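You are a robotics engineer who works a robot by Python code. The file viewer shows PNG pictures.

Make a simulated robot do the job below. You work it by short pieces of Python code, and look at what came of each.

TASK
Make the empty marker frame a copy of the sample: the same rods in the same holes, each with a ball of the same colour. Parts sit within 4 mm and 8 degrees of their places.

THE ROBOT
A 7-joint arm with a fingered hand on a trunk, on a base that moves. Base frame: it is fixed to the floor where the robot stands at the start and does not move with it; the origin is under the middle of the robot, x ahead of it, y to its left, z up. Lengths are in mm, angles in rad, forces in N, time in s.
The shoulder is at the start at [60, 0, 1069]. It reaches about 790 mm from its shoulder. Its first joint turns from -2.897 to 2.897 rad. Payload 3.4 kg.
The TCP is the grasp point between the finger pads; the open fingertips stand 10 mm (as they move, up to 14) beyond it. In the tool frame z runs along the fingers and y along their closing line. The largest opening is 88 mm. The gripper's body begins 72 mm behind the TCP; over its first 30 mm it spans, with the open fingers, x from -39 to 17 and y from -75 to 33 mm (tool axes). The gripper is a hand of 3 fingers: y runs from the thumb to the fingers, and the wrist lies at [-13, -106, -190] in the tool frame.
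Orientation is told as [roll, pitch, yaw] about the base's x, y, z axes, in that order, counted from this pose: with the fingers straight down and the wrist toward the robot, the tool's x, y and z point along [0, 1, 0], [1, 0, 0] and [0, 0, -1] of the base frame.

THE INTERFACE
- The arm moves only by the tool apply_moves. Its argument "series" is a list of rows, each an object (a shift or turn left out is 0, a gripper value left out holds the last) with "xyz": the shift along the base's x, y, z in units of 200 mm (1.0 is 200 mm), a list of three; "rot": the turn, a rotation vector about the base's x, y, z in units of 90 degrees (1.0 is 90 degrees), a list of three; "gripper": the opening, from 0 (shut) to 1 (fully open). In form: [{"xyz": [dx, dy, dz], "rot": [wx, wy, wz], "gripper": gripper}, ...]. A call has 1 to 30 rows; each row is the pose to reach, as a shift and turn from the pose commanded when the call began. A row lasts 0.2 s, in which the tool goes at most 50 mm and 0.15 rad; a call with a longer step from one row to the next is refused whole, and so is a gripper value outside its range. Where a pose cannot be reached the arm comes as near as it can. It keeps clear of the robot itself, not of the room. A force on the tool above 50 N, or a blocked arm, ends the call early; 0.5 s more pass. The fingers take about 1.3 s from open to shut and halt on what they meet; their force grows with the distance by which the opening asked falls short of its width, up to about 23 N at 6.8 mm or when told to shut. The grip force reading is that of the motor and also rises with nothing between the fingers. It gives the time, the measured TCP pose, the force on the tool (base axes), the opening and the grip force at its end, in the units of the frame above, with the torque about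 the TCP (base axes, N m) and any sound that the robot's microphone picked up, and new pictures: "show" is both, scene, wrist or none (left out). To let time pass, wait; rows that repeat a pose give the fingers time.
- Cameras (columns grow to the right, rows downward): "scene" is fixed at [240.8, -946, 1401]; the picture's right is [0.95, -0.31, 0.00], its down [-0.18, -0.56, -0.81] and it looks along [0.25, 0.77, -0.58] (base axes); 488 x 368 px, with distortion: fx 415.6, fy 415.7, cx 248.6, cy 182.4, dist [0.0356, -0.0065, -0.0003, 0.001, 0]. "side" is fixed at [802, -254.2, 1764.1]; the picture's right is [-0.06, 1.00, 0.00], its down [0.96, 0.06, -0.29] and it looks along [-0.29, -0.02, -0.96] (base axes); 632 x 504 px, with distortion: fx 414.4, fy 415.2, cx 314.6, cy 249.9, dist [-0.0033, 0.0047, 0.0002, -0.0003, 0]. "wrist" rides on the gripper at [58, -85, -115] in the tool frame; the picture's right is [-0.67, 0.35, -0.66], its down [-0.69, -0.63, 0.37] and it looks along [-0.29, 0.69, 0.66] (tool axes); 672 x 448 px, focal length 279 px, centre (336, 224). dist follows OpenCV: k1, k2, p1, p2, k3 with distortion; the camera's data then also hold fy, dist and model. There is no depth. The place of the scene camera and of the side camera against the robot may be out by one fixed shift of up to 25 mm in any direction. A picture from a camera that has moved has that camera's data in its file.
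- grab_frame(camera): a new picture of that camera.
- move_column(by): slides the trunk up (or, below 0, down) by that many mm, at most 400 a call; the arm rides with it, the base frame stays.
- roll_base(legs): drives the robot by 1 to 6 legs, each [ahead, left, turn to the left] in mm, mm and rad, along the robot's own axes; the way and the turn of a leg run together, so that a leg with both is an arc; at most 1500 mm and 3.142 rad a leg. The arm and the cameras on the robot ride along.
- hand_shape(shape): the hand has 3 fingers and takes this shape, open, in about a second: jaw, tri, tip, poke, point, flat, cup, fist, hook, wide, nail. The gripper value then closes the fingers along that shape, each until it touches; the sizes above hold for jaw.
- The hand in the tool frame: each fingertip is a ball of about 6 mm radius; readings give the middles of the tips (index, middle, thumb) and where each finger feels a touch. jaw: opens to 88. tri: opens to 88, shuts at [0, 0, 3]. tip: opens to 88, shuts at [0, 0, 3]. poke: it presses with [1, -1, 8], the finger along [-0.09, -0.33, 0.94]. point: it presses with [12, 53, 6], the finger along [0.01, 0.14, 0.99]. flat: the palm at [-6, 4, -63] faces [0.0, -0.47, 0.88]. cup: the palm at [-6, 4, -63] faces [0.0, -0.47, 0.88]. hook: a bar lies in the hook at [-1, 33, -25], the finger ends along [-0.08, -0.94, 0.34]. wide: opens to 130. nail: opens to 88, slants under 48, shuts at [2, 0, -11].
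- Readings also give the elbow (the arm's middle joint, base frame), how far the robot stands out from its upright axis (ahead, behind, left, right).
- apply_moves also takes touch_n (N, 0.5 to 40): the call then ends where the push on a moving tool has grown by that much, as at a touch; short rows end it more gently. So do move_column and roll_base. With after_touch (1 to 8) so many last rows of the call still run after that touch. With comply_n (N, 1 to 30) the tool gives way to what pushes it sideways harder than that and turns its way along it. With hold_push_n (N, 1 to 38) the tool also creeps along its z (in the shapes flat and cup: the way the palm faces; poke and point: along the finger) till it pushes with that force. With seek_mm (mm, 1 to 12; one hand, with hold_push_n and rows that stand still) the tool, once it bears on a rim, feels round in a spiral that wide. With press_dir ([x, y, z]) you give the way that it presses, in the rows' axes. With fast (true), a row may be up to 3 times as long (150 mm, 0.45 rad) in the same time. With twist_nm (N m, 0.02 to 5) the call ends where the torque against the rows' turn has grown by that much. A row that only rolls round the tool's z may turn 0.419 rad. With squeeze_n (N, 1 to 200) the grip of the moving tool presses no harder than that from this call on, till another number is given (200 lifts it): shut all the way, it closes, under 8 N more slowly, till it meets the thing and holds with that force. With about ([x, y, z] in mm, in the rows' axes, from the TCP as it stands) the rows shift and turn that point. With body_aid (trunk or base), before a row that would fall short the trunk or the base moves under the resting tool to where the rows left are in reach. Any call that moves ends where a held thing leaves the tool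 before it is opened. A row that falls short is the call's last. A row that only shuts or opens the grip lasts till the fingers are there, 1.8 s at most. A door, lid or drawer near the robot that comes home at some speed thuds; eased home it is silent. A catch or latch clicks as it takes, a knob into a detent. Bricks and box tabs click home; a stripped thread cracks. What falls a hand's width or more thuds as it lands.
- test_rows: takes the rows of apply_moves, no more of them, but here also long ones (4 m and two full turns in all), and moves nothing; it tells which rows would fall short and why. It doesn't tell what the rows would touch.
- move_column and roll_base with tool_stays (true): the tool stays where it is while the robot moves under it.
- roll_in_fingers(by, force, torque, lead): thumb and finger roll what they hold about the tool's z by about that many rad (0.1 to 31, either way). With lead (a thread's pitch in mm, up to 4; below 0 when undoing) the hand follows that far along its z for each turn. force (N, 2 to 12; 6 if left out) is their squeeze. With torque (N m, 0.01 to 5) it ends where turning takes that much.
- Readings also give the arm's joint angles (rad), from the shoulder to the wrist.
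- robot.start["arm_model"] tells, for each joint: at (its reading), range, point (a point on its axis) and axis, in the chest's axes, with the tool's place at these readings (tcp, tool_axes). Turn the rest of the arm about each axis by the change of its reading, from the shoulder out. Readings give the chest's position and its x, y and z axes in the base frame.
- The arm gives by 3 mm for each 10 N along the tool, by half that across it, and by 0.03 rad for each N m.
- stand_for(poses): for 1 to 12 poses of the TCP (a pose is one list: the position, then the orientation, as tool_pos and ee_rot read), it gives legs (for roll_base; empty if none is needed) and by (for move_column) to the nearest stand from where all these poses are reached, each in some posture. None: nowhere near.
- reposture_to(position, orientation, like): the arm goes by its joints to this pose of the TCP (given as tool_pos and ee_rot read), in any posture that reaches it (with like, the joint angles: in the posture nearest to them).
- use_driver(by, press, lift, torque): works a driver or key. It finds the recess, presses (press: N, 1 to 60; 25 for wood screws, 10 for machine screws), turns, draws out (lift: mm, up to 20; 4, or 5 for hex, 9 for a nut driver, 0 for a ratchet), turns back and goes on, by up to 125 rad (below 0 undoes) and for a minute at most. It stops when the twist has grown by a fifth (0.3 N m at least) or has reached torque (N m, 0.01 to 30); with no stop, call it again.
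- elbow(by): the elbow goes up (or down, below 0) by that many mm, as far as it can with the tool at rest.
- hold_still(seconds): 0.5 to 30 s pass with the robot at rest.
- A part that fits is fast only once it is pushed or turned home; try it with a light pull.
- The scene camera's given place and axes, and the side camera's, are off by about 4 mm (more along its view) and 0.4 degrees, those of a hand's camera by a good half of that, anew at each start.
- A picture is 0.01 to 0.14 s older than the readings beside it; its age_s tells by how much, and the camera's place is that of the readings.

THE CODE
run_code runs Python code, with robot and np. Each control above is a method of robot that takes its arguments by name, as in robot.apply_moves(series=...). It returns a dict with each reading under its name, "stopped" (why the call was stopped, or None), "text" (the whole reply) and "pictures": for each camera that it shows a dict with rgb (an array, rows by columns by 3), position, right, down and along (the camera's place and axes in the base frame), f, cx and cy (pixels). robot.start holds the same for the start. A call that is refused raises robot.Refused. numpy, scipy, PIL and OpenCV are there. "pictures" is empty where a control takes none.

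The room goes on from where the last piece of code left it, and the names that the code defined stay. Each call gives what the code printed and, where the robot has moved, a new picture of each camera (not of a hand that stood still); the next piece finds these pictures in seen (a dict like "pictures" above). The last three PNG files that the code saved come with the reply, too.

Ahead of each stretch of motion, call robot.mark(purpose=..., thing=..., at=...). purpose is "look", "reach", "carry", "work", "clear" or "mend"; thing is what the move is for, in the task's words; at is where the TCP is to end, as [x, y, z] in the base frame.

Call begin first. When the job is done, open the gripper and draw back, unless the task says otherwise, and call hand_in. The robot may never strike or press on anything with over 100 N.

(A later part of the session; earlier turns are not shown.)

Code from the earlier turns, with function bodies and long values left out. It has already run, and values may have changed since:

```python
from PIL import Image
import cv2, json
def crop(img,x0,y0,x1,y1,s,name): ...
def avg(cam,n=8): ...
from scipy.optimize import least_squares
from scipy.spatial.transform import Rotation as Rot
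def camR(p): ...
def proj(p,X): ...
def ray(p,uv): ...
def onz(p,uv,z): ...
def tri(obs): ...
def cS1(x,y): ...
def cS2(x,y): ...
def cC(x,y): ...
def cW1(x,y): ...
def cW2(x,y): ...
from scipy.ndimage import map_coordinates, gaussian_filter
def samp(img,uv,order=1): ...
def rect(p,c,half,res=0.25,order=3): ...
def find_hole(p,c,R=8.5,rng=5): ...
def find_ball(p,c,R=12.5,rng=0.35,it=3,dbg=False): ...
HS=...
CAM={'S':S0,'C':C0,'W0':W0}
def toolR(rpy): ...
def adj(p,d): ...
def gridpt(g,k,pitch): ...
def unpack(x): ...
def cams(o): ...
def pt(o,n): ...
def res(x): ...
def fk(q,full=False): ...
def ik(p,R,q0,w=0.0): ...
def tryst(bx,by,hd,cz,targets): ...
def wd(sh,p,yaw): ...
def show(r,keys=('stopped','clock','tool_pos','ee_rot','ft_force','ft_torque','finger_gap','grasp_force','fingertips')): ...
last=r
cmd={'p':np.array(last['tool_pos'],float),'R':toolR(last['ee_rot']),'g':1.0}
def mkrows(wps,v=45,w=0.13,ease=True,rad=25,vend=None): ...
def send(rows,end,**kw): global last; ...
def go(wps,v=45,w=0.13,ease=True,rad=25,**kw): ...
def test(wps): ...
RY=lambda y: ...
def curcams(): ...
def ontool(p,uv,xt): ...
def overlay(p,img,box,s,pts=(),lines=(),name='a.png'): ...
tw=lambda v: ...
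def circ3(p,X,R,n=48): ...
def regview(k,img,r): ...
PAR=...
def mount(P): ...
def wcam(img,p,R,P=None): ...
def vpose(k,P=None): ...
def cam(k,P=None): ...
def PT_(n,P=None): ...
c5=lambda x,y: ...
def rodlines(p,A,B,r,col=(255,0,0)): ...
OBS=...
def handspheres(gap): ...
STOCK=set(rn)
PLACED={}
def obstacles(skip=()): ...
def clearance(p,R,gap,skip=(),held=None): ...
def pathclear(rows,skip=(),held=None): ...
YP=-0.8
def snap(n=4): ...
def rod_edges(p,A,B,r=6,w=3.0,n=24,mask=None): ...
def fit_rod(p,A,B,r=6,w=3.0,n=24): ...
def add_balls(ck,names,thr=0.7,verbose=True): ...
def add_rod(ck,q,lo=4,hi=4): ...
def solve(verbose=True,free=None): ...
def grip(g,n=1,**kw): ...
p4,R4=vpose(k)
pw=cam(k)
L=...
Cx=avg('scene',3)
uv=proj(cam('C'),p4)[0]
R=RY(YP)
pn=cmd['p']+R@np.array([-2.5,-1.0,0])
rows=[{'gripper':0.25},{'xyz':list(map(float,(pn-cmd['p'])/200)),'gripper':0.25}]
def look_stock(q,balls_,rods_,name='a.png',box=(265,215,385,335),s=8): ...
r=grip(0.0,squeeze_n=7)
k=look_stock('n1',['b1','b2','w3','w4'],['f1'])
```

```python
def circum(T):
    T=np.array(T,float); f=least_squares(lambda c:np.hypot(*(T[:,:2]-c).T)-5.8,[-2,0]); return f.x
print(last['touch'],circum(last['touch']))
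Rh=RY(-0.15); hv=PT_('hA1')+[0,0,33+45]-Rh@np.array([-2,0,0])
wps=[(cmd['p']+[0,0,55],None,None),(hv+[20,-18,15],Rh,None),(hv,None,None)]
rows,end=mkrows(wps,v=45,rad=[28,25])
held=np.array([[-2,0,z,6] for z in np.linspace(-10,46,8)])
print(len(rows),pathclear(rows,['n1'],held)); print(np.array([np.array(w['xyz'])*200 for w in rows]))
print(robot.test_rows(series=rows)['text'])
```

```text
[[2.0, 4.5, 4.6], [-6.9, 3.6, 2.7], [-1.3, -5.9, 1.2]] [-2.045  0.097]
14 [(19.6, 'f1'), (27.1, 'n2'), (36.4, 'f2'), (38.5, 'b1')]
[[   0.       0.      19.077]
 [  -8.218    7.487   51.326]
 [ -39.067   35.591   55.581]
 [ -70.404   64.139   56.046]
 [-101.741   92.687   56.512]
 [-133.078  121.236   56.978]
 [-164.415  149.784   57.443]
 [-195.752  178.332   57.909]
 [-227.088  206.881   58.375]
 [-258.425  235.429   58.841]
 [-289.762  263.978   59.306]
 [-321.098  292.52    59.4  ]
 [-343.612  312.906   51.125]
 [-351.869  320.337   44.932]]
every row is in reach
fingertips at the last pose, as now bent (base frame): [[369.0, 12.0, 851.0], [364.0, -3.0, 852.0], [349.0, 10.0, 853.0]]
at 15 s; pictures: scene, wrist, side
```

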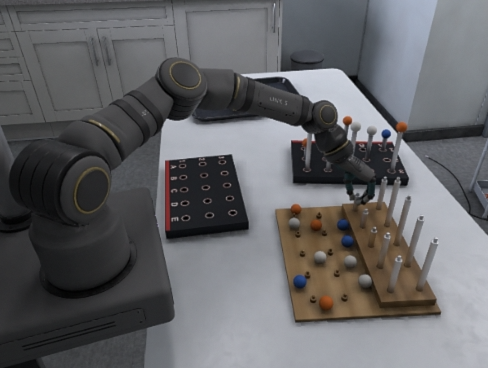

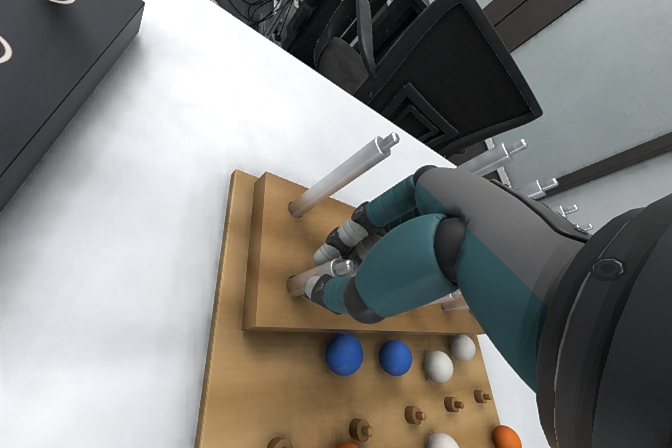

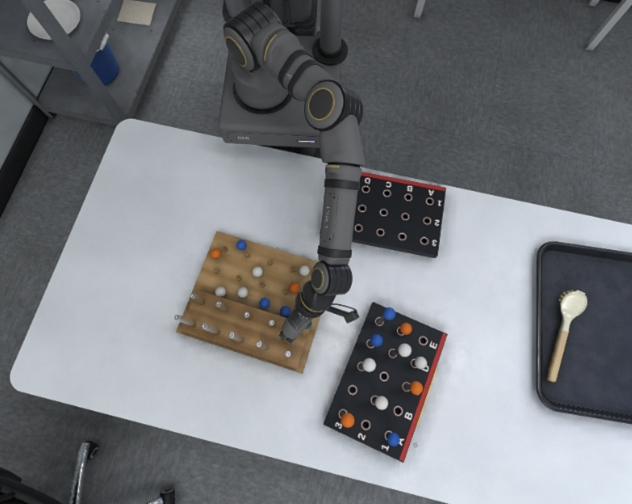

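```python
robot.mark(purpose='carry',thing='short rod',at=[float(v) for v in PT_('hA1')+[0,0,33]])
r=go([(cmd['p']+[0,0,34],None,None)],v=12); show(r,None); STOCK.discard('n1')
k=snap(); add_balls(k,['b1','b2','w3','w4']); add_rod(k,'f1')
solve(['v'+k],free=['v'+k]); p4,R4=vpose(k); print(k,'off',p4-cmd['p'],Rot.from_matrix(R4@cmd['R'].T).as_rotvec())
def held_overlay(k,A,B,Cx=None,box=(250,225,380,335),s=8):
    p4,R4=vpose(k); pw=cam(k); a=p4+R4@np.array(A); b=p4+R4@np.array(B)
    overlay(pw,CAM[k]['rgb'],box,s,[],rodlines(pw,a,b,6),'a.png')
    Cx=Cx or avg('scene',3); pc=cam('C'); uv=proj(pc,(a+b)/2)[0]
    overlay(pc,Cx['rgb'],(uv[0]-30,uv[1]-35,uv[0]+35,uv[1]+35),12,[(p4+R4@np.array(t),(0,255,0)) for t in last['fingertips']],rodlines(pc,a,b,6),'b.png')
    return Cx
Cx=held_overlay(k,[-1,1,51],[-1,1,-9]); crop(CAM[k]['rgb'],250,225,380,335,8,'c.png')
```

```text
clock: 16.3 | tool_pos: [711.6, -313.3, 844.0] | ee_rot: [0.004, -0.004, -0.797] | ft_force: [0.3, -0.8, 0.0] | ft_torque: [0.02, -0.02, 0.02] | finger_gap: 7.4 | grasp_force: 6.3 | shape: jaw | fingertips: [[4.6, 8.5, 3.4], [-9.3, 5.4, 2.8], [-0.2, -11.1, 2.3]] | touch: [[2.4, 5.2, 3.2], [-4.8, 4.4, 3.0], [-1.2, -6.3, 1.2]] | joint angles: [-0.852, 1.278, -0.974, 1.107, 0.407, 0.796, 1.08] | elbow: [326.8, -259.0, 1125.0] | joints allow a turn about the tool's z of: [0.349, -2.094] | trunk travel left (down, up): [-542.0, 48.0] | robot x, y, heading: [82.8, -432.3, 0.001] | stands out: [666.0, 248.0, 266.0, 266.0] | chest position: [81.1, -431.4, 1069.7] | chest axes: [[1.0, 0.0012, -0.0001], [-0.0012, 1.0, -0.0011], [0.0001, 0.0011, 1.0]]
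W8 b1 [ 0.64 -0.34] R 12.88 0.88 True | W8 b2 [ 0.42 -0.41] R 12.85 0.99 True | W8 w3 [ 0.58 -0.08] R 12.8 0.83 True | W8 w4 [ 0.27 -0.26] R 12.94 0.69 False | 
W8 f1 [ 0.617  0.668 -0.151] [20, 22]
vW8 [-0.035  0.657 -0.005  0.001  0.     0.   ] +- [0.153 0.24  0.343 0.001 0.001 0.001]
rms 0.691
W8 off [ 1.07  -0.427  0.196] [ 0.001 -0.005  0.001]
at 16 s; pictures: scene, wrist, side, a.png, b.png, c.png
```

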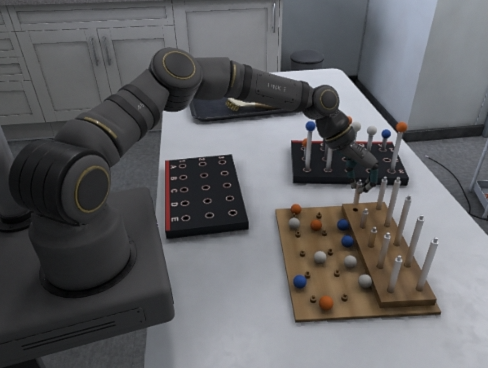

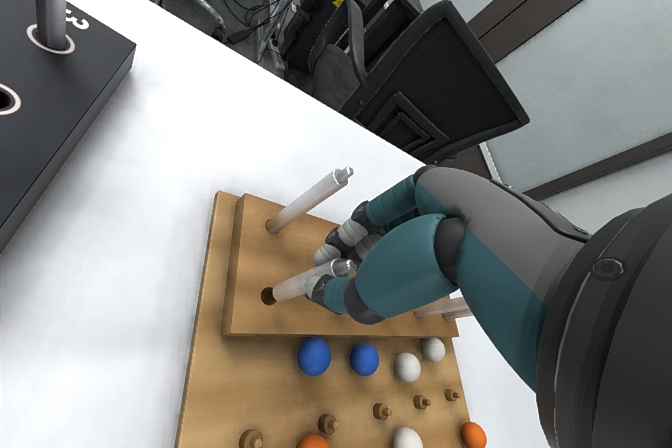

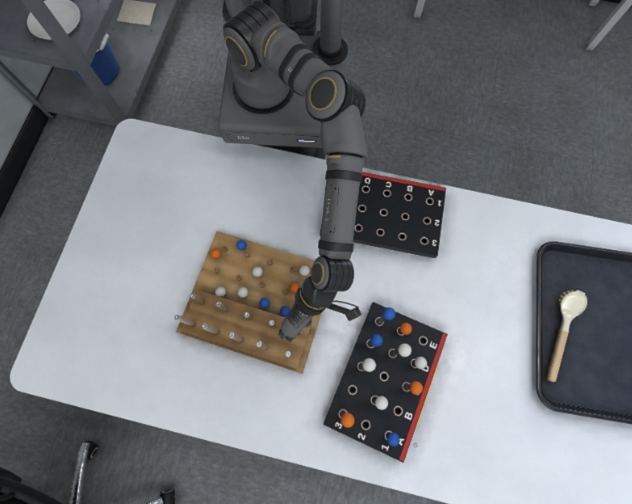

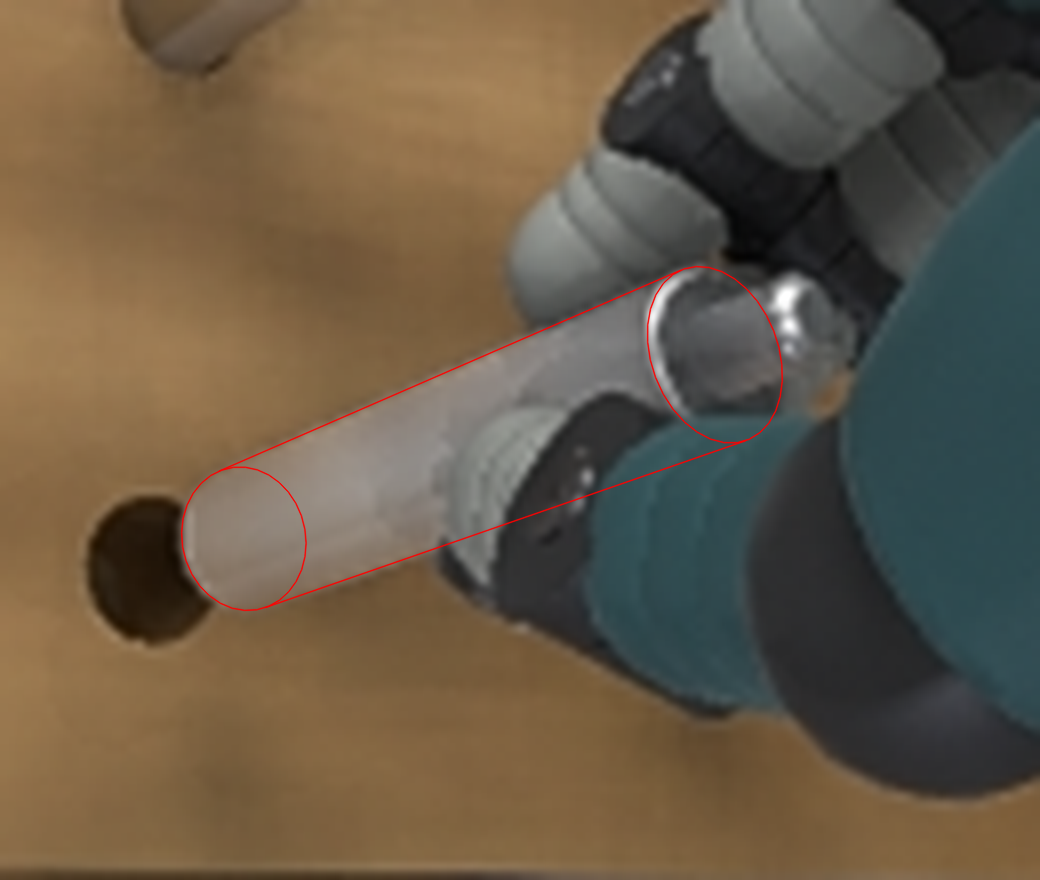

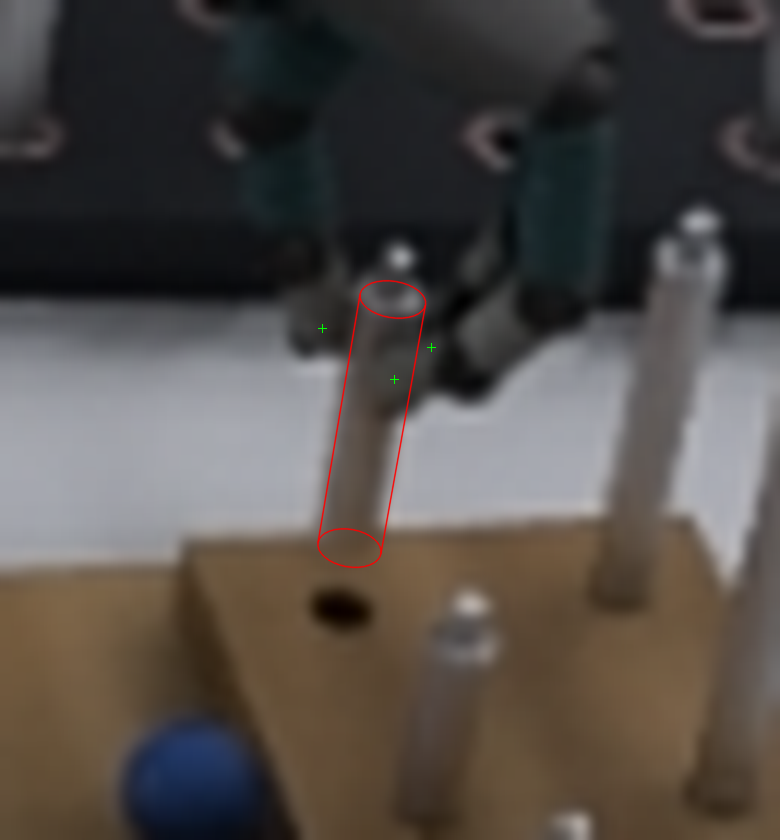

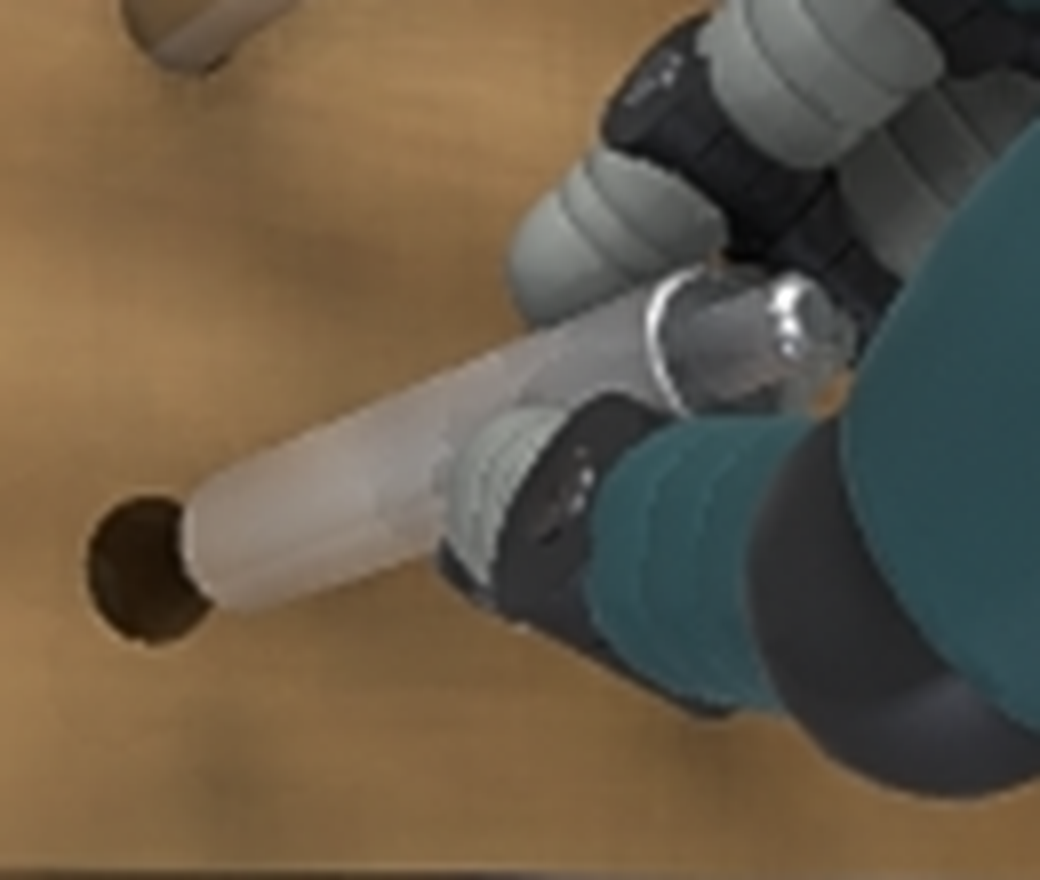

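```python
Rh=RY(-0.15); hv=PT_('hA1')+[0,0,51+14]-Rh@np.array([-1,1,0])
wps=[(cmd['p']+[-20,18,22],None,None),(hv+[25,-22,22],Rh,None),(hv,None,None)]
rows,end=mkrows(wps,v=45,rad=[25,30])
held=np.array([[-1,1,z,6] for z in np.linspace(-10,46,8)])
print(len(rows),pathclear(rows,[],held))
r=send(rows,end,squeeze_n=14); show(r,None)
def add_holes(ck,names,verbose=True):
    p=cam(ck); out=[]
    for h in names:
        X=PT_('h'+h); uv=proj(p,X)[0]
        if (X-p['position'])@p['along']<30 or not(22<uv[0]<650 and 22<uv[1]<426): continue
        u,sc=find_hole(p,X,rng=4)
        if u is not None and sc>0.78: OBS.append((ck,'h'+h,u,0.25)); out.append((h,np.round(u-uv,1).tolist(),round(float(sc),2)))
    if verbose: print(ck,out)
k=snap(); add_holes(k,list(HS))
Cx=held_overlay(k,[-1,1,51],[-1,1,-9]); crop(CAM[k]['rgb'],230,235,380,345,7,'c.png')
```

```text
13 [(24.3, 'f1'), (40.1, 'f2'), (40.3, 'n2'), (46.1, 'b1')]
clock: 20.8 | tool_pos: [359.1, 6.8, 843.2] | ee_rot: [-0.002, 0.003, -0.149] | ft_force: [0.0, 0.4, -0.1] | ft_torque: [0.01, -0.02, 0.01] | finger_gap: 5.4 | grasp_force: 14.4 | shape: jaw | fingertips: [[3.8, 7.6, 2.8], [-9.3, 5.4, 2.8], [0.3, -9.2, 3.1]] | touch: [[3.1, 4.8, 3.0], [-6.8, 3.6, 2.8], [-1.2, -4.8, 2.1]] | joint angles: [-1.927, 1.021, -0.857, 1.555, 0.087, 0.747, 1.478] | elbow: [83.9, -203.3, 1186.8] | joints allow a turn about the tool's z of: [1.222, -0.175] | trunk travel left (down, up): [-542.0, 48.0] | robot x, y, heading: [82.8, -432.3, 0.001] | stands out: [319.0, 248.0, 531.0, 266.0] | chest position: [79.7, -430.4, 1068.2] | chest axes: [[1.0, 0.0012, 0.0008], [-0.0012, 1.0, -0.0015], [-0.0008, 0.0015, 1.0]]
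W9 [('D1', [1.5, 0.3], 0.83), ('C1', [1.4, 0.3], 0.81), ('B1', [1.3, 0.3], 0.8), ('E2', [1.3, 0.2], 0.86), ('D2', [1.3, 0.2], 0.85), ('A2', [1.0, 0.1], 0.82), ('E3', [1.1, 0.0], 0.85), ('A3', [0.8, -0.0], 0.85)]
at 21 s; pictures: scene, wrist, side, a.png, b.png, c.png
```

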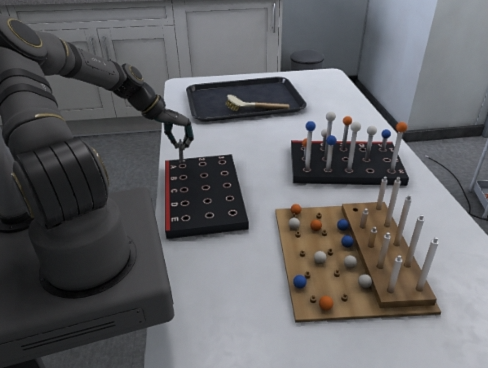

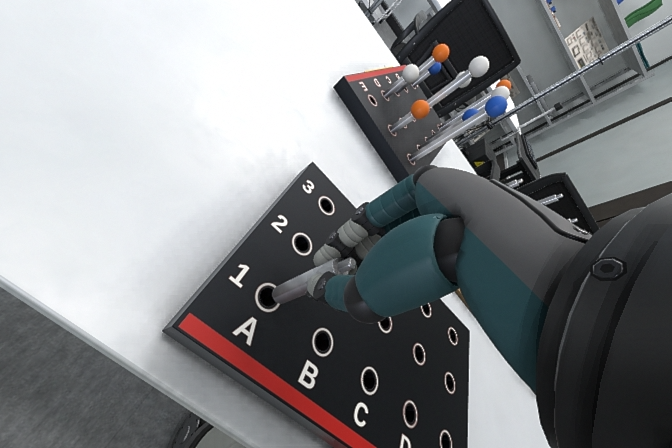

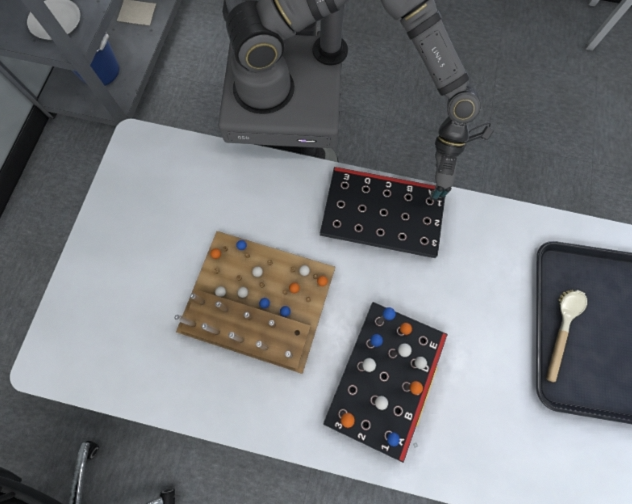

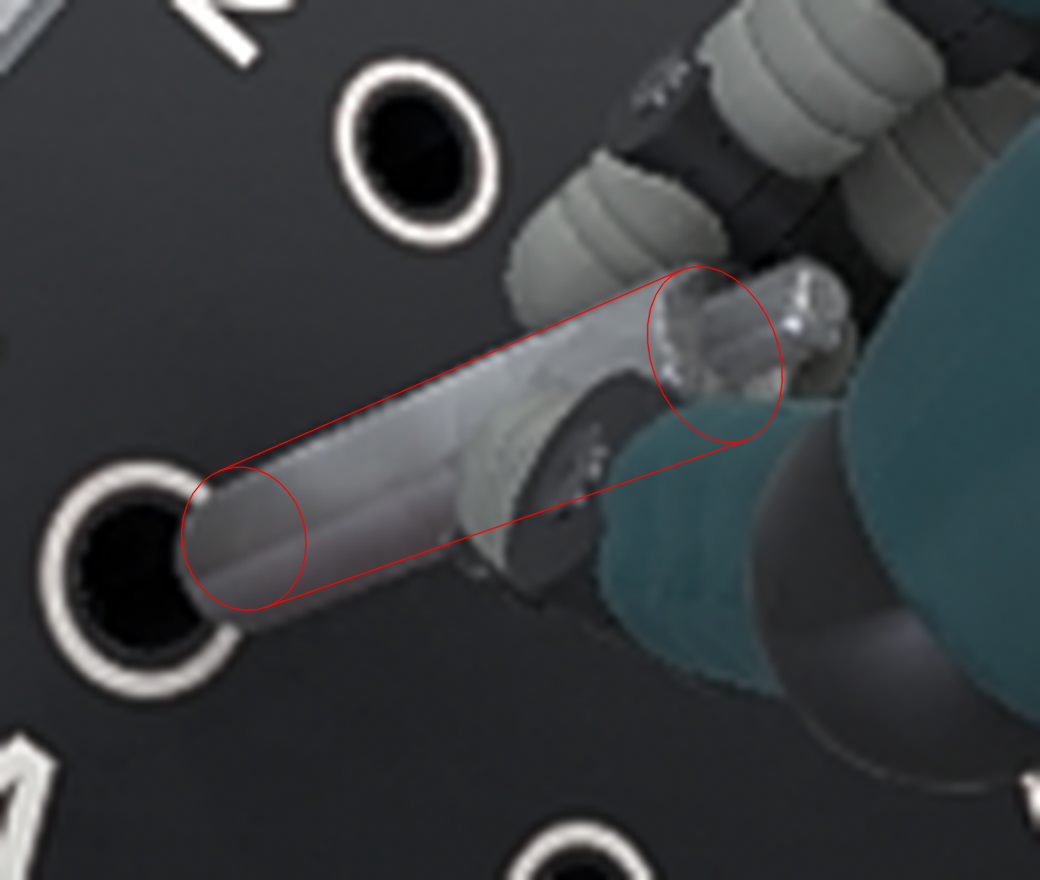

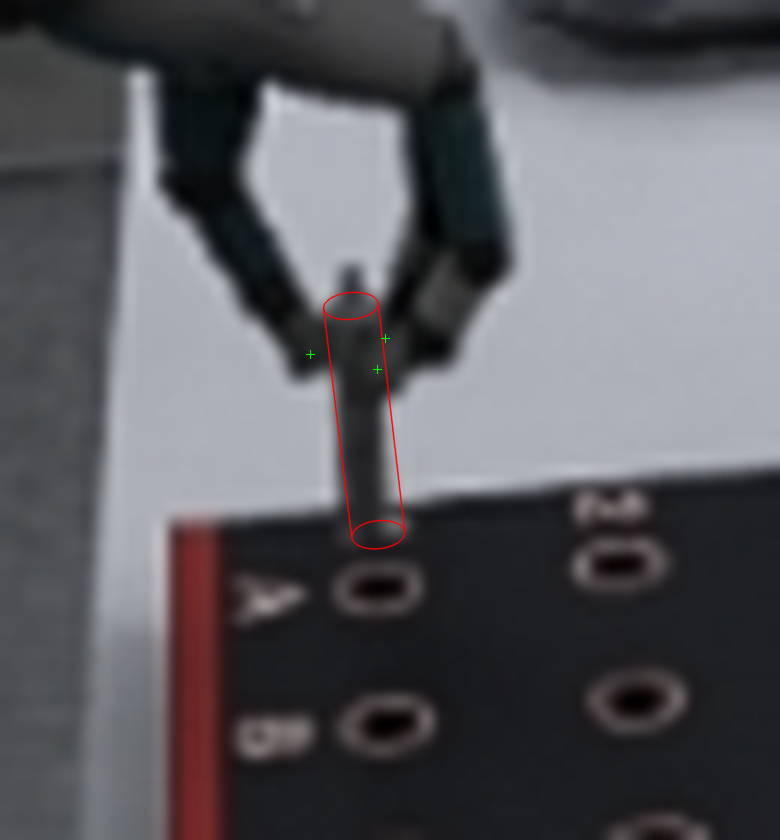

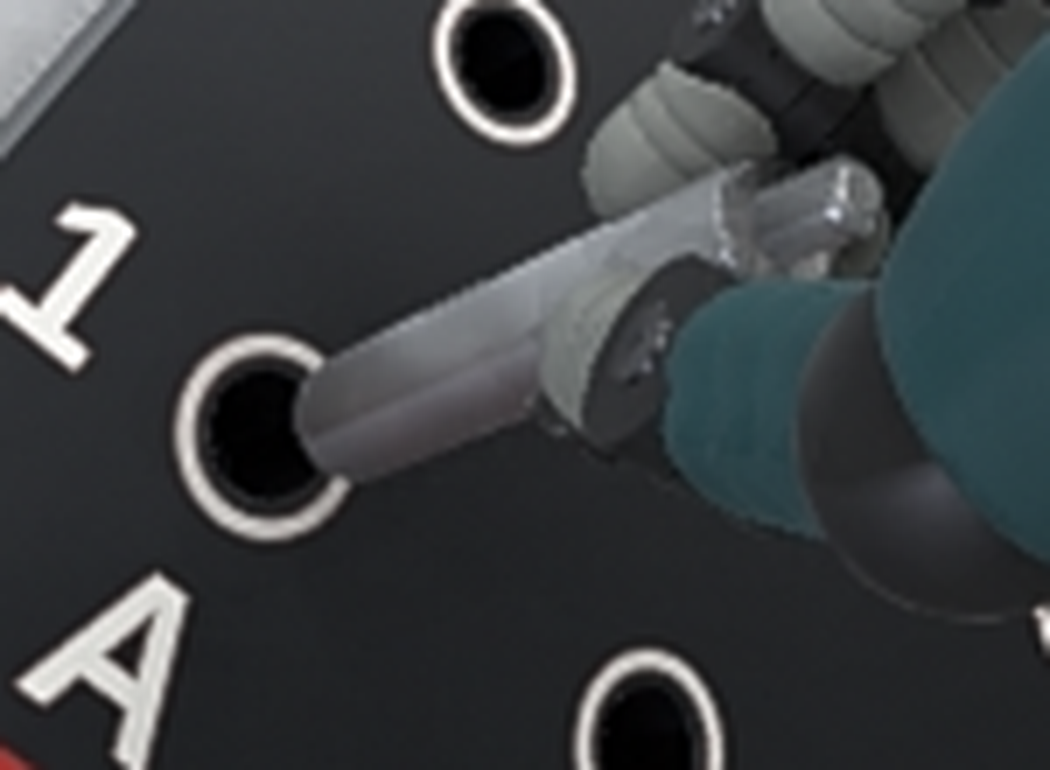

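```python
pw=cam(k)
for h,n in (('sE2',0),('sD2',0),('sC1',0),('sD1',0),('sE3',0)): pass
add_balls(k,['sE2','sD2','sC1','sD1','sE3'])
solve(['M','g','pitch','gs','rz','bz','v'+k]); print(mount(PAR)[0])
from matplotlib.path import Path as MPath
```

```text
W9 sE2 [ 0.51 -0.11] R 12.99 0.92 True | W9 sD2 [ 0.37 -0.16] R 13.16 0.92 True | W9 sC1 [ 0.32 -0.23] R 13.05 0.93 True | W9 sD1 [ 0.49 -0.27] R 12.97 0.76 True | W9 sE3 [ 0.45 -0.07] R 12.64 0.79 True | 
M [-2.152  1.364 -1.061  0.001  0.001 -0.003] +- [0.675 0.59  0.802 0.001 0.001 0.001]
g [ 396.795 -112.542  777.165   -0.148] +- [0.756 0.725 0.86  0.001]
pitch [55.029 56.008] +- [0.09  0.076]
gs [ 799.595 -108.325  828.888   -1.932] +- [0.783 0.765 0.901 0.002]
bz [771.328] +- [0.822]
rz [777.238 819.23  826.867] +- [1.087 0.928 0.89 ]
vW9 [ 0.047  0.177 -0.406  0.    -0.001 -0.   ] +- [0.545 0.557 0.427 0.001 0.001 0.001]
rms 0.503
[  58.803  -87.447 -114.69 ]
Traceback (most recent call last):
  File "code29", line 6, in <module>
    from matplotlib.path import Path as MPath
ModuleNotFoundError: No module named 'matplotlib'
at 21 s; pictures: none, as the robot has not moved
```

```python
def rod_contours(p,S,d,L,parts,r=6.0):
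    """list of (3D point, 3D outward helper) for contour samples"""
    v=p['position']-S; v=v-d*(v@d); D=np.linalg.norm(v); v/=D; n=np.cross(d,v); c=r/D; s=np.sqrt(1-c*c)
    X=[];Tn=[]
    for kind,a,b,m in parts:
        if kind in('+','-'):
            sg=1 if kind=='+' else -1
            for t in np.linspace(a,b,m): X.append(S+d*t+r*(c*v+sg*s*n)); Tn.append(d)
        elif kind=='cap':
            for t in np.linspace(a,b,m): X.append(S+d*(L-0.5)+(r-0.1)*(np.cos(t)*v+np.sin(t)*n)); Tn.append(-np.sin(t)*v+np.cos(t)*n)
        elif kind=='pin+' or kind=='pin-':
            sg=1 if kind=='pin+' else -1
            for t in np.linspace(a,b,m): X.append(S-d*t+2.5*sg*n); Tn.append(d)
    return np.array(X),np.array(Tn)
def edge_search(p,X,Tn,w,logimg=True):
    uv=proj(p,X); t=proj(p,X+Tn*0.3)-uv; t/=np.linalg.norm(t,axis=1,keepdims=True); nr=np.c_[-t[:,1],t[:,0]]
    off=np.arange(-w,w+1e-6,0.125)
    v=np.mean([samp(p['rgb'],uv[:,None,:]+off[None,:,None]*nr[:,None,:]+q*t[:,None,:],3) for q in(-0.6,0,0.6)],0)
    g=gaussian_filter(np.linalg.norm(np.gradient(v,axis=1),axis=-1),(0,1.5))*8
    j=(g*np.exp(-(off/(1.5*w))**2)).argmax(1); st_=g[np.arange(len(j)),j]; ok=(j>0)&(j<len(off)-1)
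    return uv+off[j][:,None]*nr,nr,st_*ok
def fit_held(k,L,x0,Cx=None,prior=None,scene_s=None,show_=True,wstart=5.0,lo_from=None):
    p4,R4=vpose(k); pw=cam(k); x=np.array(x0,float); prior=x.copy() if prior is None else np.array(prior,float)
    def geo(x):
        d=np.array([x[3],x[4],1.]); d/=np.linalg.norm(d); return p4+R4@x[:3],R4@d
    zs=-x[2]
    S,d=geo(x); a=rod_contours(pw,S,d,L,[('+',20,20,1),('-',20,20,1)])[0]; up='+' if proj(pw,a[0])[0,1]<proj(pw,a[1])[0,1] else '-'; dn='-' if up=='+' else '+'
    views=[(pw,[(up,1.5,L-2,36),(dn,zs+27,L-2,20),('cap',-1.15,1.15,16)],0.3,wstart)]
    if Cx is not None:
        pc=dict(cam('C')); pc['rgb']=Cx['rgb']; s0,s1=scene_s or (zs+17,L-10)
        views.append((pc,[('+',s0,s1,10),('-',s0,s1,10)],0.35,2.0))
    for it in range(5):
        S,d=geo(x); M=[]
        for p,parts,sg,w in views:
            X,Tn=rod_contours(p,S,d,L,parts); M.append(edge_search(p,X,Tn,max(w/(1+it*0.7),1.5)))
        def rs(x):
            S,d=geo(x); r=[]
            for (p,parts,sg,w),(e,nr,stg) in zip(views,M):
                X,_=rod_contours(p,S,d,L,parts); r.append(np.sqrt(np.minimum(stg/14,1))*((proj(p,X)-e)*nr).sum(1)/sg)
            g=x[:2]+x[3:5]*(3-x[2]); g0=prior[:2]+prior[3:5]*(3-prior[2])
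            r.append(np.r_[(g-g0)/0.7,(x[2]-prior[2])/0.6,(x[3:]-prior[3:])/0.08]); return np.concatenate(r)
        f=least_squares(rs,x,loss='cauchy',f_scale=1.2,x_scale=[1,1,1,0.02,0.02]); x=f.x
    S,d=geo(x); B=S+d*L
    print('held',x,'bottom in tool',R4.T@(B-p4),'inl',np.mean(np.abs(f.fun)<2).round(2))
    if show_:
        ims=[]
        for (p,parts,sg,w),(e,nr,stg) in zip(views,M):
            uv=proj(p,[S-d*10,B+d*16]); m=22 if p is pw else 14
            box=(uv[:,0].min()-m,uv[:,1].min()-m,uv[:,0].max()+m,uv[:,1].max()+m); s=min(900/(box[2]-box[0]),620/(box[3]-box[1]))
            overlay(p,p['rgb'],box,s,[],rodlines(p,B,S,6)+rodlines(p,S,S-d*8,2.5,(0,255,255)),'t.png')
            im=np.array(Image.open('t.png'))
            for q,sq in zip((e-[int(box[0]),int(box[1])])*s,stg):
                if sq>4: cv2.circle(im,(int(q[0]),int(q[1])),1,(0,255,0),-1)
            ims.append(im)
        H=max(i.shape[0] for i in ims); Image.fromarray(np.hstack([np.pad(i,((0,H-i.shape[0]),(0,4),(0,0))) for i in ims])).save('a.png')
        import os; os.remove('t.png')
    return x,S,d,B
xh,S_,d_,B_=fit_held(k,60,[-1,1.5,-9,0,-0.04],Cx,prior=[-1,1.3,-9,0,0])
print('bottom - hole',B_-PT_('hA1'),'dir',d_); p4,R4=vpose(k); print('off',p4-cmd['p'],Rot.from_matrix(R4@cmd['R'].T).as_rotvec())
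xh2,*q=fit_held(k,60,[-1,1.5,-9,0,-0.04],None,prior=[-1,1.3,-9,0,0],show_=False)
```

```text
held [ -1.43    2.254 -11.321   0.017  -0.077] bottom in tool [-0.391 -2.355 48.493] inl 0.98
bottom - hole [-2.106  0.3   16.666] dir [-0.076  0.028 -0.997]
off [ 1.292 -1.134  0.646] [-0.001  0.003  0.   ]
held [ -1.211   1.953 -11.664   0.016  -0.074] bottom in tool [-0.273 -2.502 48.163] inl 0.97
at 21 s; pictures: a.png
```

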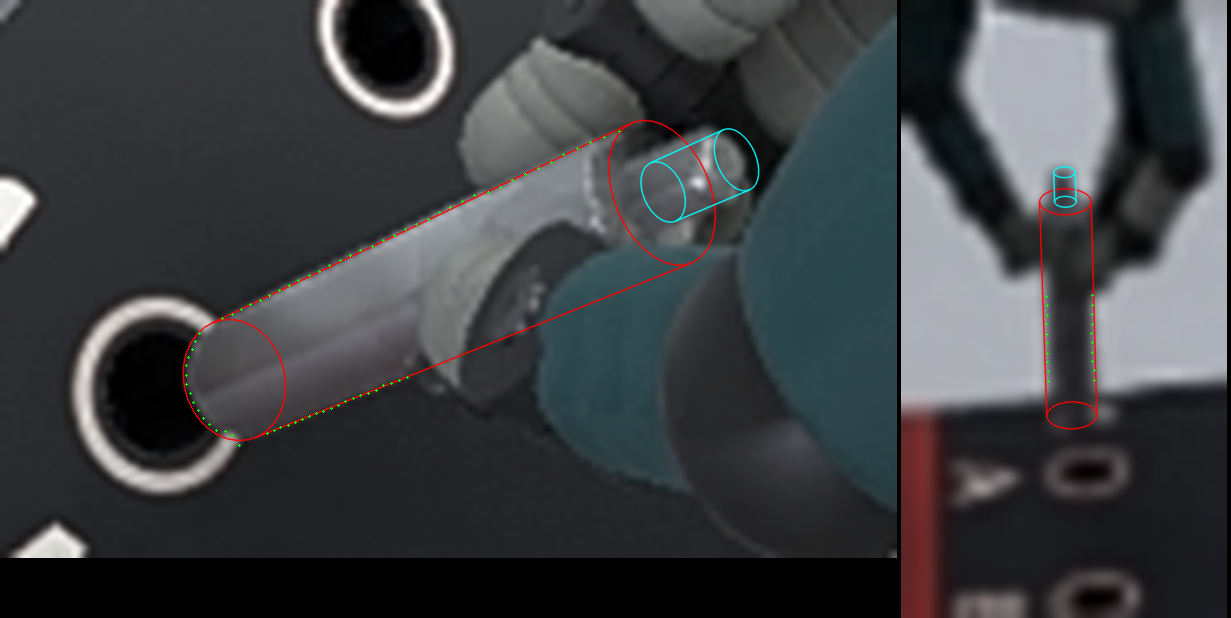

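```python
x8,*q=fit_held('W8',58,[-1,1,-9,0,0],None,prior=[-0.7,0.8,-9,0,0]); Image.open('a.png').save('b.png')
xh,S_,d_,B_=fit_held(k,58,[-1,1.5,-9,0,-0.04],Cx,prior=[-1,1.3,-9,0,0])
print('bottom - hole',B_-PT_('hA1'),'dir',d_)
im,g=rect(cam(k),PT_('hB1'),13,0.04); Image.fromarray(np.clip((np.maximum(im,0)/255)**0.5*255,0,255).astype(np.uint8)).save('c.png')
im,g=rect(cam(k),PT_('hB1'),13,0.1); rr=np.hypot(*np.meshgrid(g,g)); print([(round(a,1),int(im.mean(-1)[(rr>=a-0.15)&(rr<a+0.15)].mean())) for a in np.arange(4,12,0.4)])
```

```text
held [-0.92   0.694 -8.841  0.014 -0.019] bottom in tool [-0.088 -0.411 49.142] inl 0.99
held [-1.33   2.032 -9.249  0.016 -0.075] bottom in tool [-0.425 -2.306 48.582] inl 0.99
bottom - hole [-2.063  0.259 16.577] dir [-0.074  0.026 -0.997]
[(np.float64(4.0), 3), (np.float64(4.4), 3), (np.float64(4.8), 3), (np.float64(5.2), 3), (np.float64(5.6), 6), (np.float64(6.0), 13), (np.float64(6.4), 24), (np.float64(6.8), 29), (np.float64(7.2), 30), (np.float64(7.6), 46), (np.float64(8.0), 91), (np.float64(8.4), 152), (np.float64(8.8), 201), (np.float64(9.2), 217), (np.float64(9.6), 197), (np.float64(10.0), 142), (np.float64(10.4), 80), (np.float64(10.8), 40), (np.float64(11.2), 27), (np.float64(11.6), 29)]
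at 21 s; pictures: b.png, a.png, c.png
```

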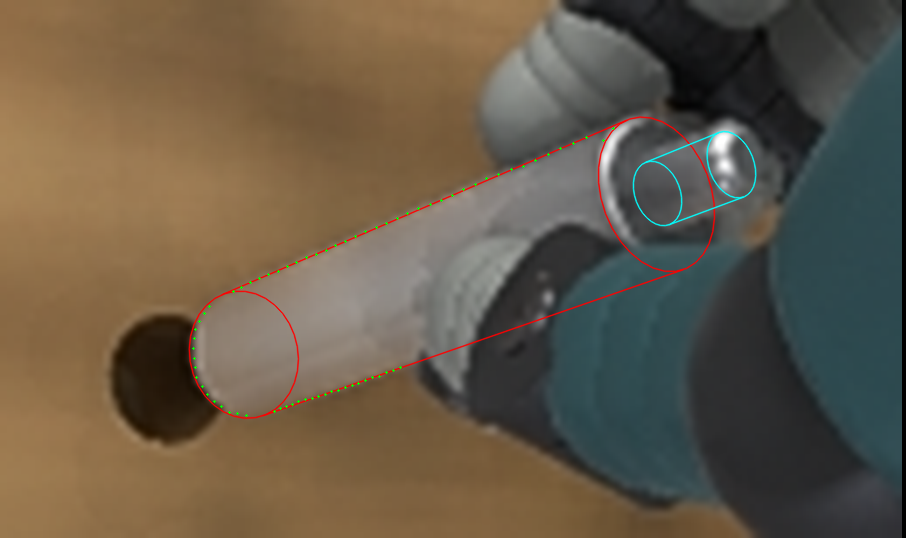

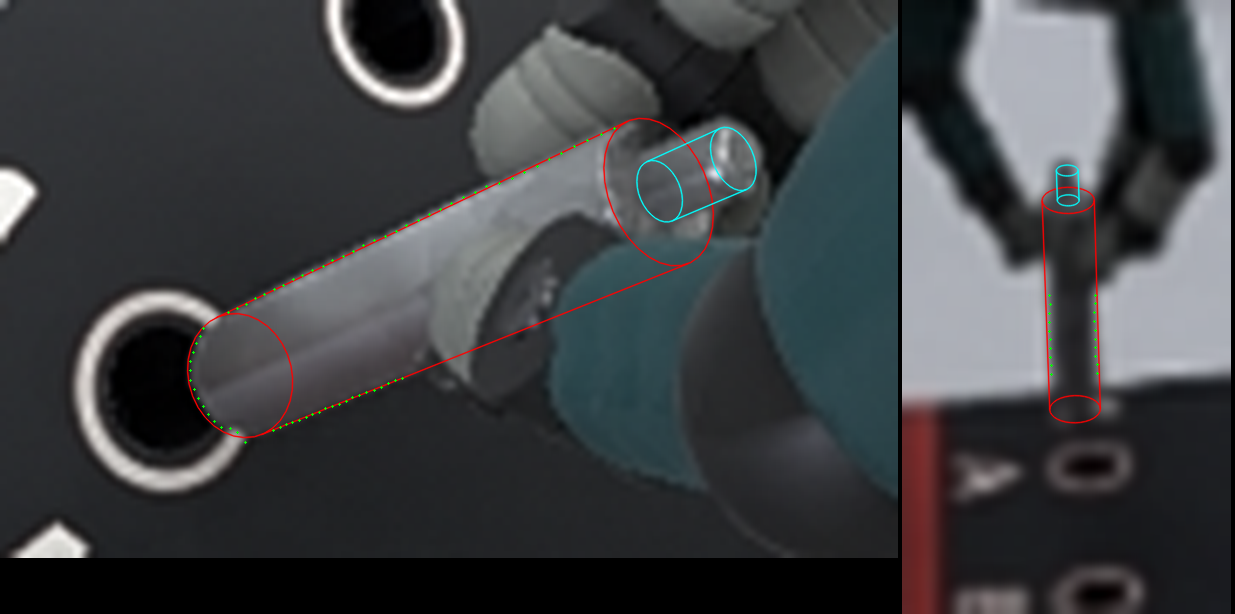

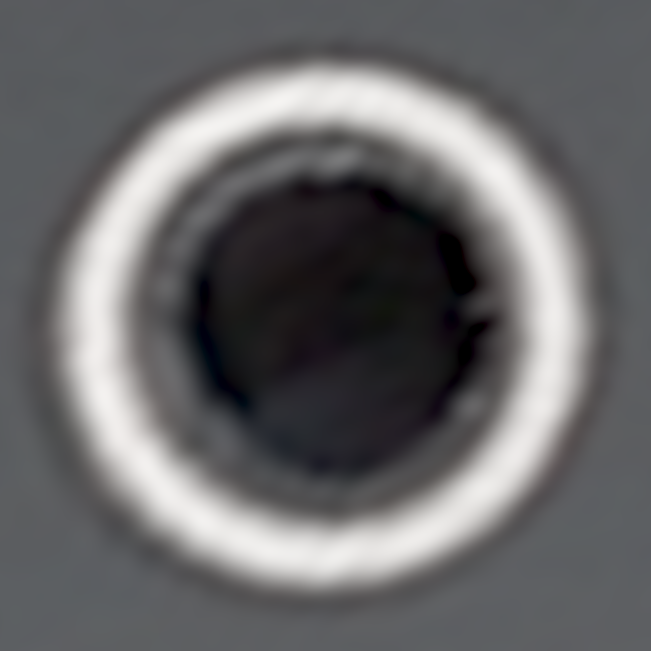

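```python
import inspect
_fh=find_hole
def find_hole(p,c,R=9.15,rng=5): return _fh(p,c,R,rng)
def align_cmd(k,B,d,target,frac=1.0):
    p4,R4=vpose(k); ax=np.cross(d,[0,0,-1.]); Rc=Rot.from_rotvec(ax*frac).as_matrix()
    Bt=R4.T@(B-p4); Rn=Rc@R4; pn=np.array(target)-Rn@Bt
    return cmd['p']+(pn-p4),Rc@cmd['R']
pn,Rn=align_cmd(k,B_,d_,PT_('hA1')+[0,0,3.5]); print(pn-cmd['p'])
r=go([(pn,Rn,None)],v=8,w=0.04); show(r)
def look_hole(h,L,x0,prior=None,scene=True,scene_s=None,skip=()):
    k=snap(); add_holes(k,[q for q in HS if q!=h and q not in PLACED and q not in skip]); solve(False,free=['v'+k])
    Cx=avg('scene',4) if scene else None
    x,S,d,B=fit_held(k,L,x0,Cx,prior=prior,scene_s=scene_s); p4,R4=vpose(k)
    print(k,'bottom - hole',B-PT_('h'+h),'dir',d,'off',p4-cmd['p'],Rot.from_matrix(R4@cmd['R'].T).as_rotvec())
    return k,x,S,d,B
k,xh,S_,d_,B_=look_hole('A1',58,xh,scene_s=(24,40))
```

```text
[ -1.554   0.985 -13.047]
stopped: None | clock: 22.2 | tool_pos: [357.6, 7.1, 830.5] | ee_rot: [-0.021, -0.076, -0.148] | ft_force: [0.5, -0.5, 0.6] | ft_torque: [-0.02, -0.03, 0.01] | finger_gap: 5.4 | grasp_force: 14.1 | fingertips: [[3.6, 6.5, 2.6], [-9.3, 5.4, 2.8], [0.3, -9.2, 3.1]]
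W10 [('D1', [0.9, -0.1], 0.95), ('C1', [0.8, -0.1], 0.95), ('B1', [0.8, -0.2], 0.94), ('E2', [0.8, -0.1], 0.94), ('D2', [0.8, -0.1], 0.96), ('C2', [0.8, 0.0], 0.81), ('A2', [0.6, -0.3], 0.94), ('E3', [0.7, -0.2], 0.94), ('D3', [0.7, -0.0], 0.8), ('A3', [0.6, -0.2], 0.97)]
rms 0.584
held [-1.673  2.269 -9.139  0.021 -0.078] bottom in tool [-0.479 -2.241 48.673] inl 0.97
W10 bottom - hole [ 0.042 -0.402  3.857] dir [-0.001  0.002 -1.   ] off [ 1.224 -1.325  1.083] [-0.004  0.002 -0.001]
at 22 s; pictures: scene, wrist, side, a.png
```

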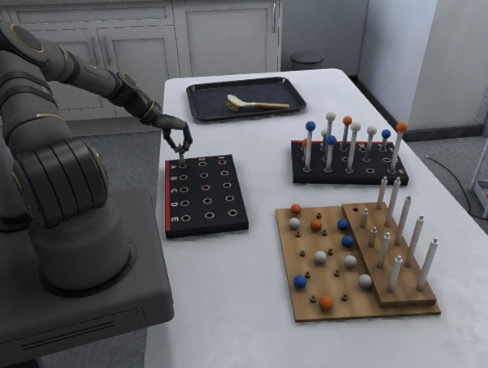

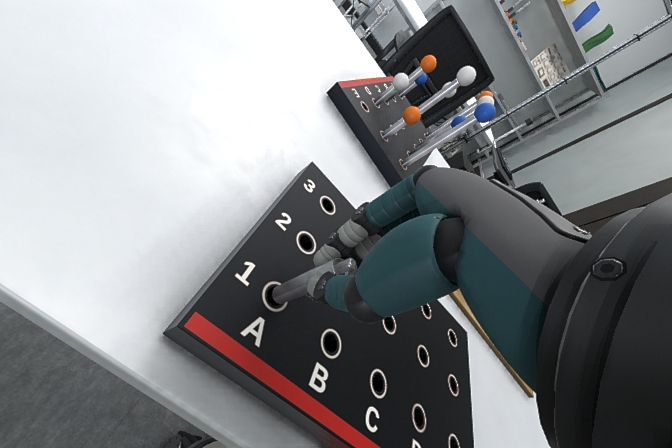

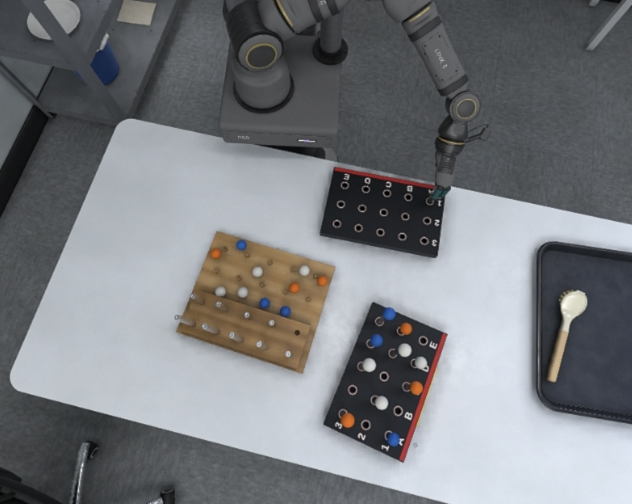

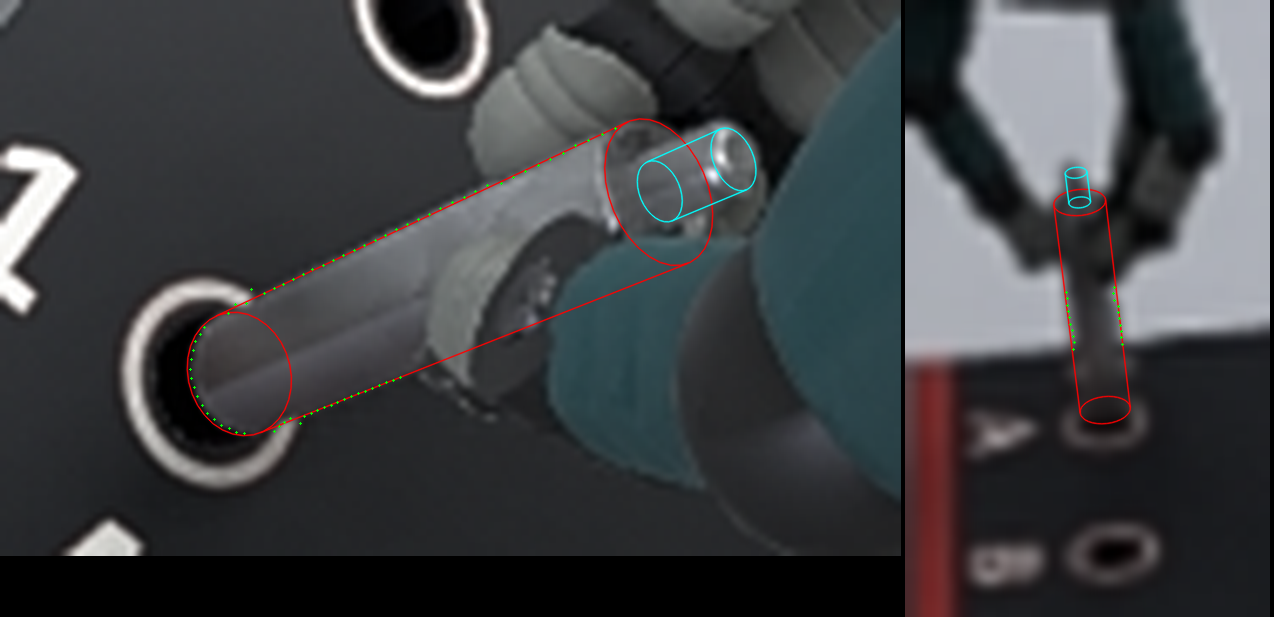

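```python
robot.mark(purpose='work',thing='short rod into hole A1',at=[float(v) for v in cmd['p']-[0,0,20]])
def down(dz,step=2.5,dxy=(0,0),**kw):
    n=int(np.ceil(abs(dz)/step)); rows=[{'xyz':[float(dxy[0]/200),float(dxy[1]/200),float(-dz*(i+1)/n/200)]} for i in range(n)]
    return send(rows,(cmd['p']+[dxy[0],dxy[1],-dz],cmd['R'],cmd['g']),**kw)
cprev=(cmd['p'].copy(),cmd['R'].copy())
r=down(22,2.5,(0,0.35),touch_n=5); show(r,None)
k=snap(); add_holes(k,[q for q in HS if q!='A1']); solve(False,free=['v'+k]); p4,R4=vpose(k)
def held_world(k,x,L):
    p4,R4=vpose(k); d=np.array([x[3],x[4],1.]); d/=np.linalg.norm(d); return p4+R4@x[:3],R4@d,p4+R4@(x[:3]+d*L)
S_,d_,B_=held_world(k,xh,58); print('shoulder',S_-PT_('hA1'),'bottom',B_-PT_('hA1'))
pw=cam(k); overlay(pw,CAM[k]['rgb'],(250,235,380,335),8,[],rodlines(pw,PT_('hA1'),S_,6)+rodlines(pw,S_,S_-d_*8,2.5,(0,255,255)),'a.png')
```

```text
clock: 24.5 | tool_pos: [357.4, 8.0, 807.8] | ee_rot: [-0.021, -0.076, -0.148] | ft_force: [-0.4, 0.3, -0.1] | ft_torque: [-0.02, -0.01, 0.01] | finger_gap: 5.4 | grasp_force: 14.3 | shape: jaw | fingertips: [[3.6, 6.5, 2.6], [-9.3, 5.4, 2.8], [0.3, -9.2, 3.1]] | touch: [[3.1, 4.9, 2.5], [-5.0, 3.3, 3.4], [-0.9, -4.6, 2.4]] | joint angles: [-1.909, 1.115, -0.782, 1.508, -0.051, 0.731, 1.66] | elbow: [83.7, -192.8, 1162.2] | joints allow a turn about the tool's z of: [1.222, -1.571] | trunk travel left (down, up): [-542.0, 48.0] | robot x, y, heading: [82.8, -432.3, 0.001] | stands out: [315.0, 248.0, 536.0, 266.0] | chest position: [79.6, -430.4, 1068.7] | chest axes: [[1.0, 0.0012, 0.0009], [-0.0012, 1.0, -0.0015], [-0.0009, 0.0015, 1.0]]
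W11 [('D1', [-0.5, 0.5], 0.95), ('C1', [-0.6, 0.6], 0.94), ('B1', [-0.8, 0.7], 0.93), ('E2', [-0.4, 0.3], 0.93), ('D2', [-0.5, 0.4], 0.95), ('C2', [-0.6, 0.5], 0.85), ('E3', [-0.5, 0.3], 0.91), ('D3', [-0.5, 0.4], 0.92), ('A3', [-0.8, 0.4], 0.96)]
rms 0.587
shoulder [ 0.274 -0.19  39.674] bottom [  0.218  -0.077 -18.326]
at 24 s; pictures: scene, wrist, side, a.png
```

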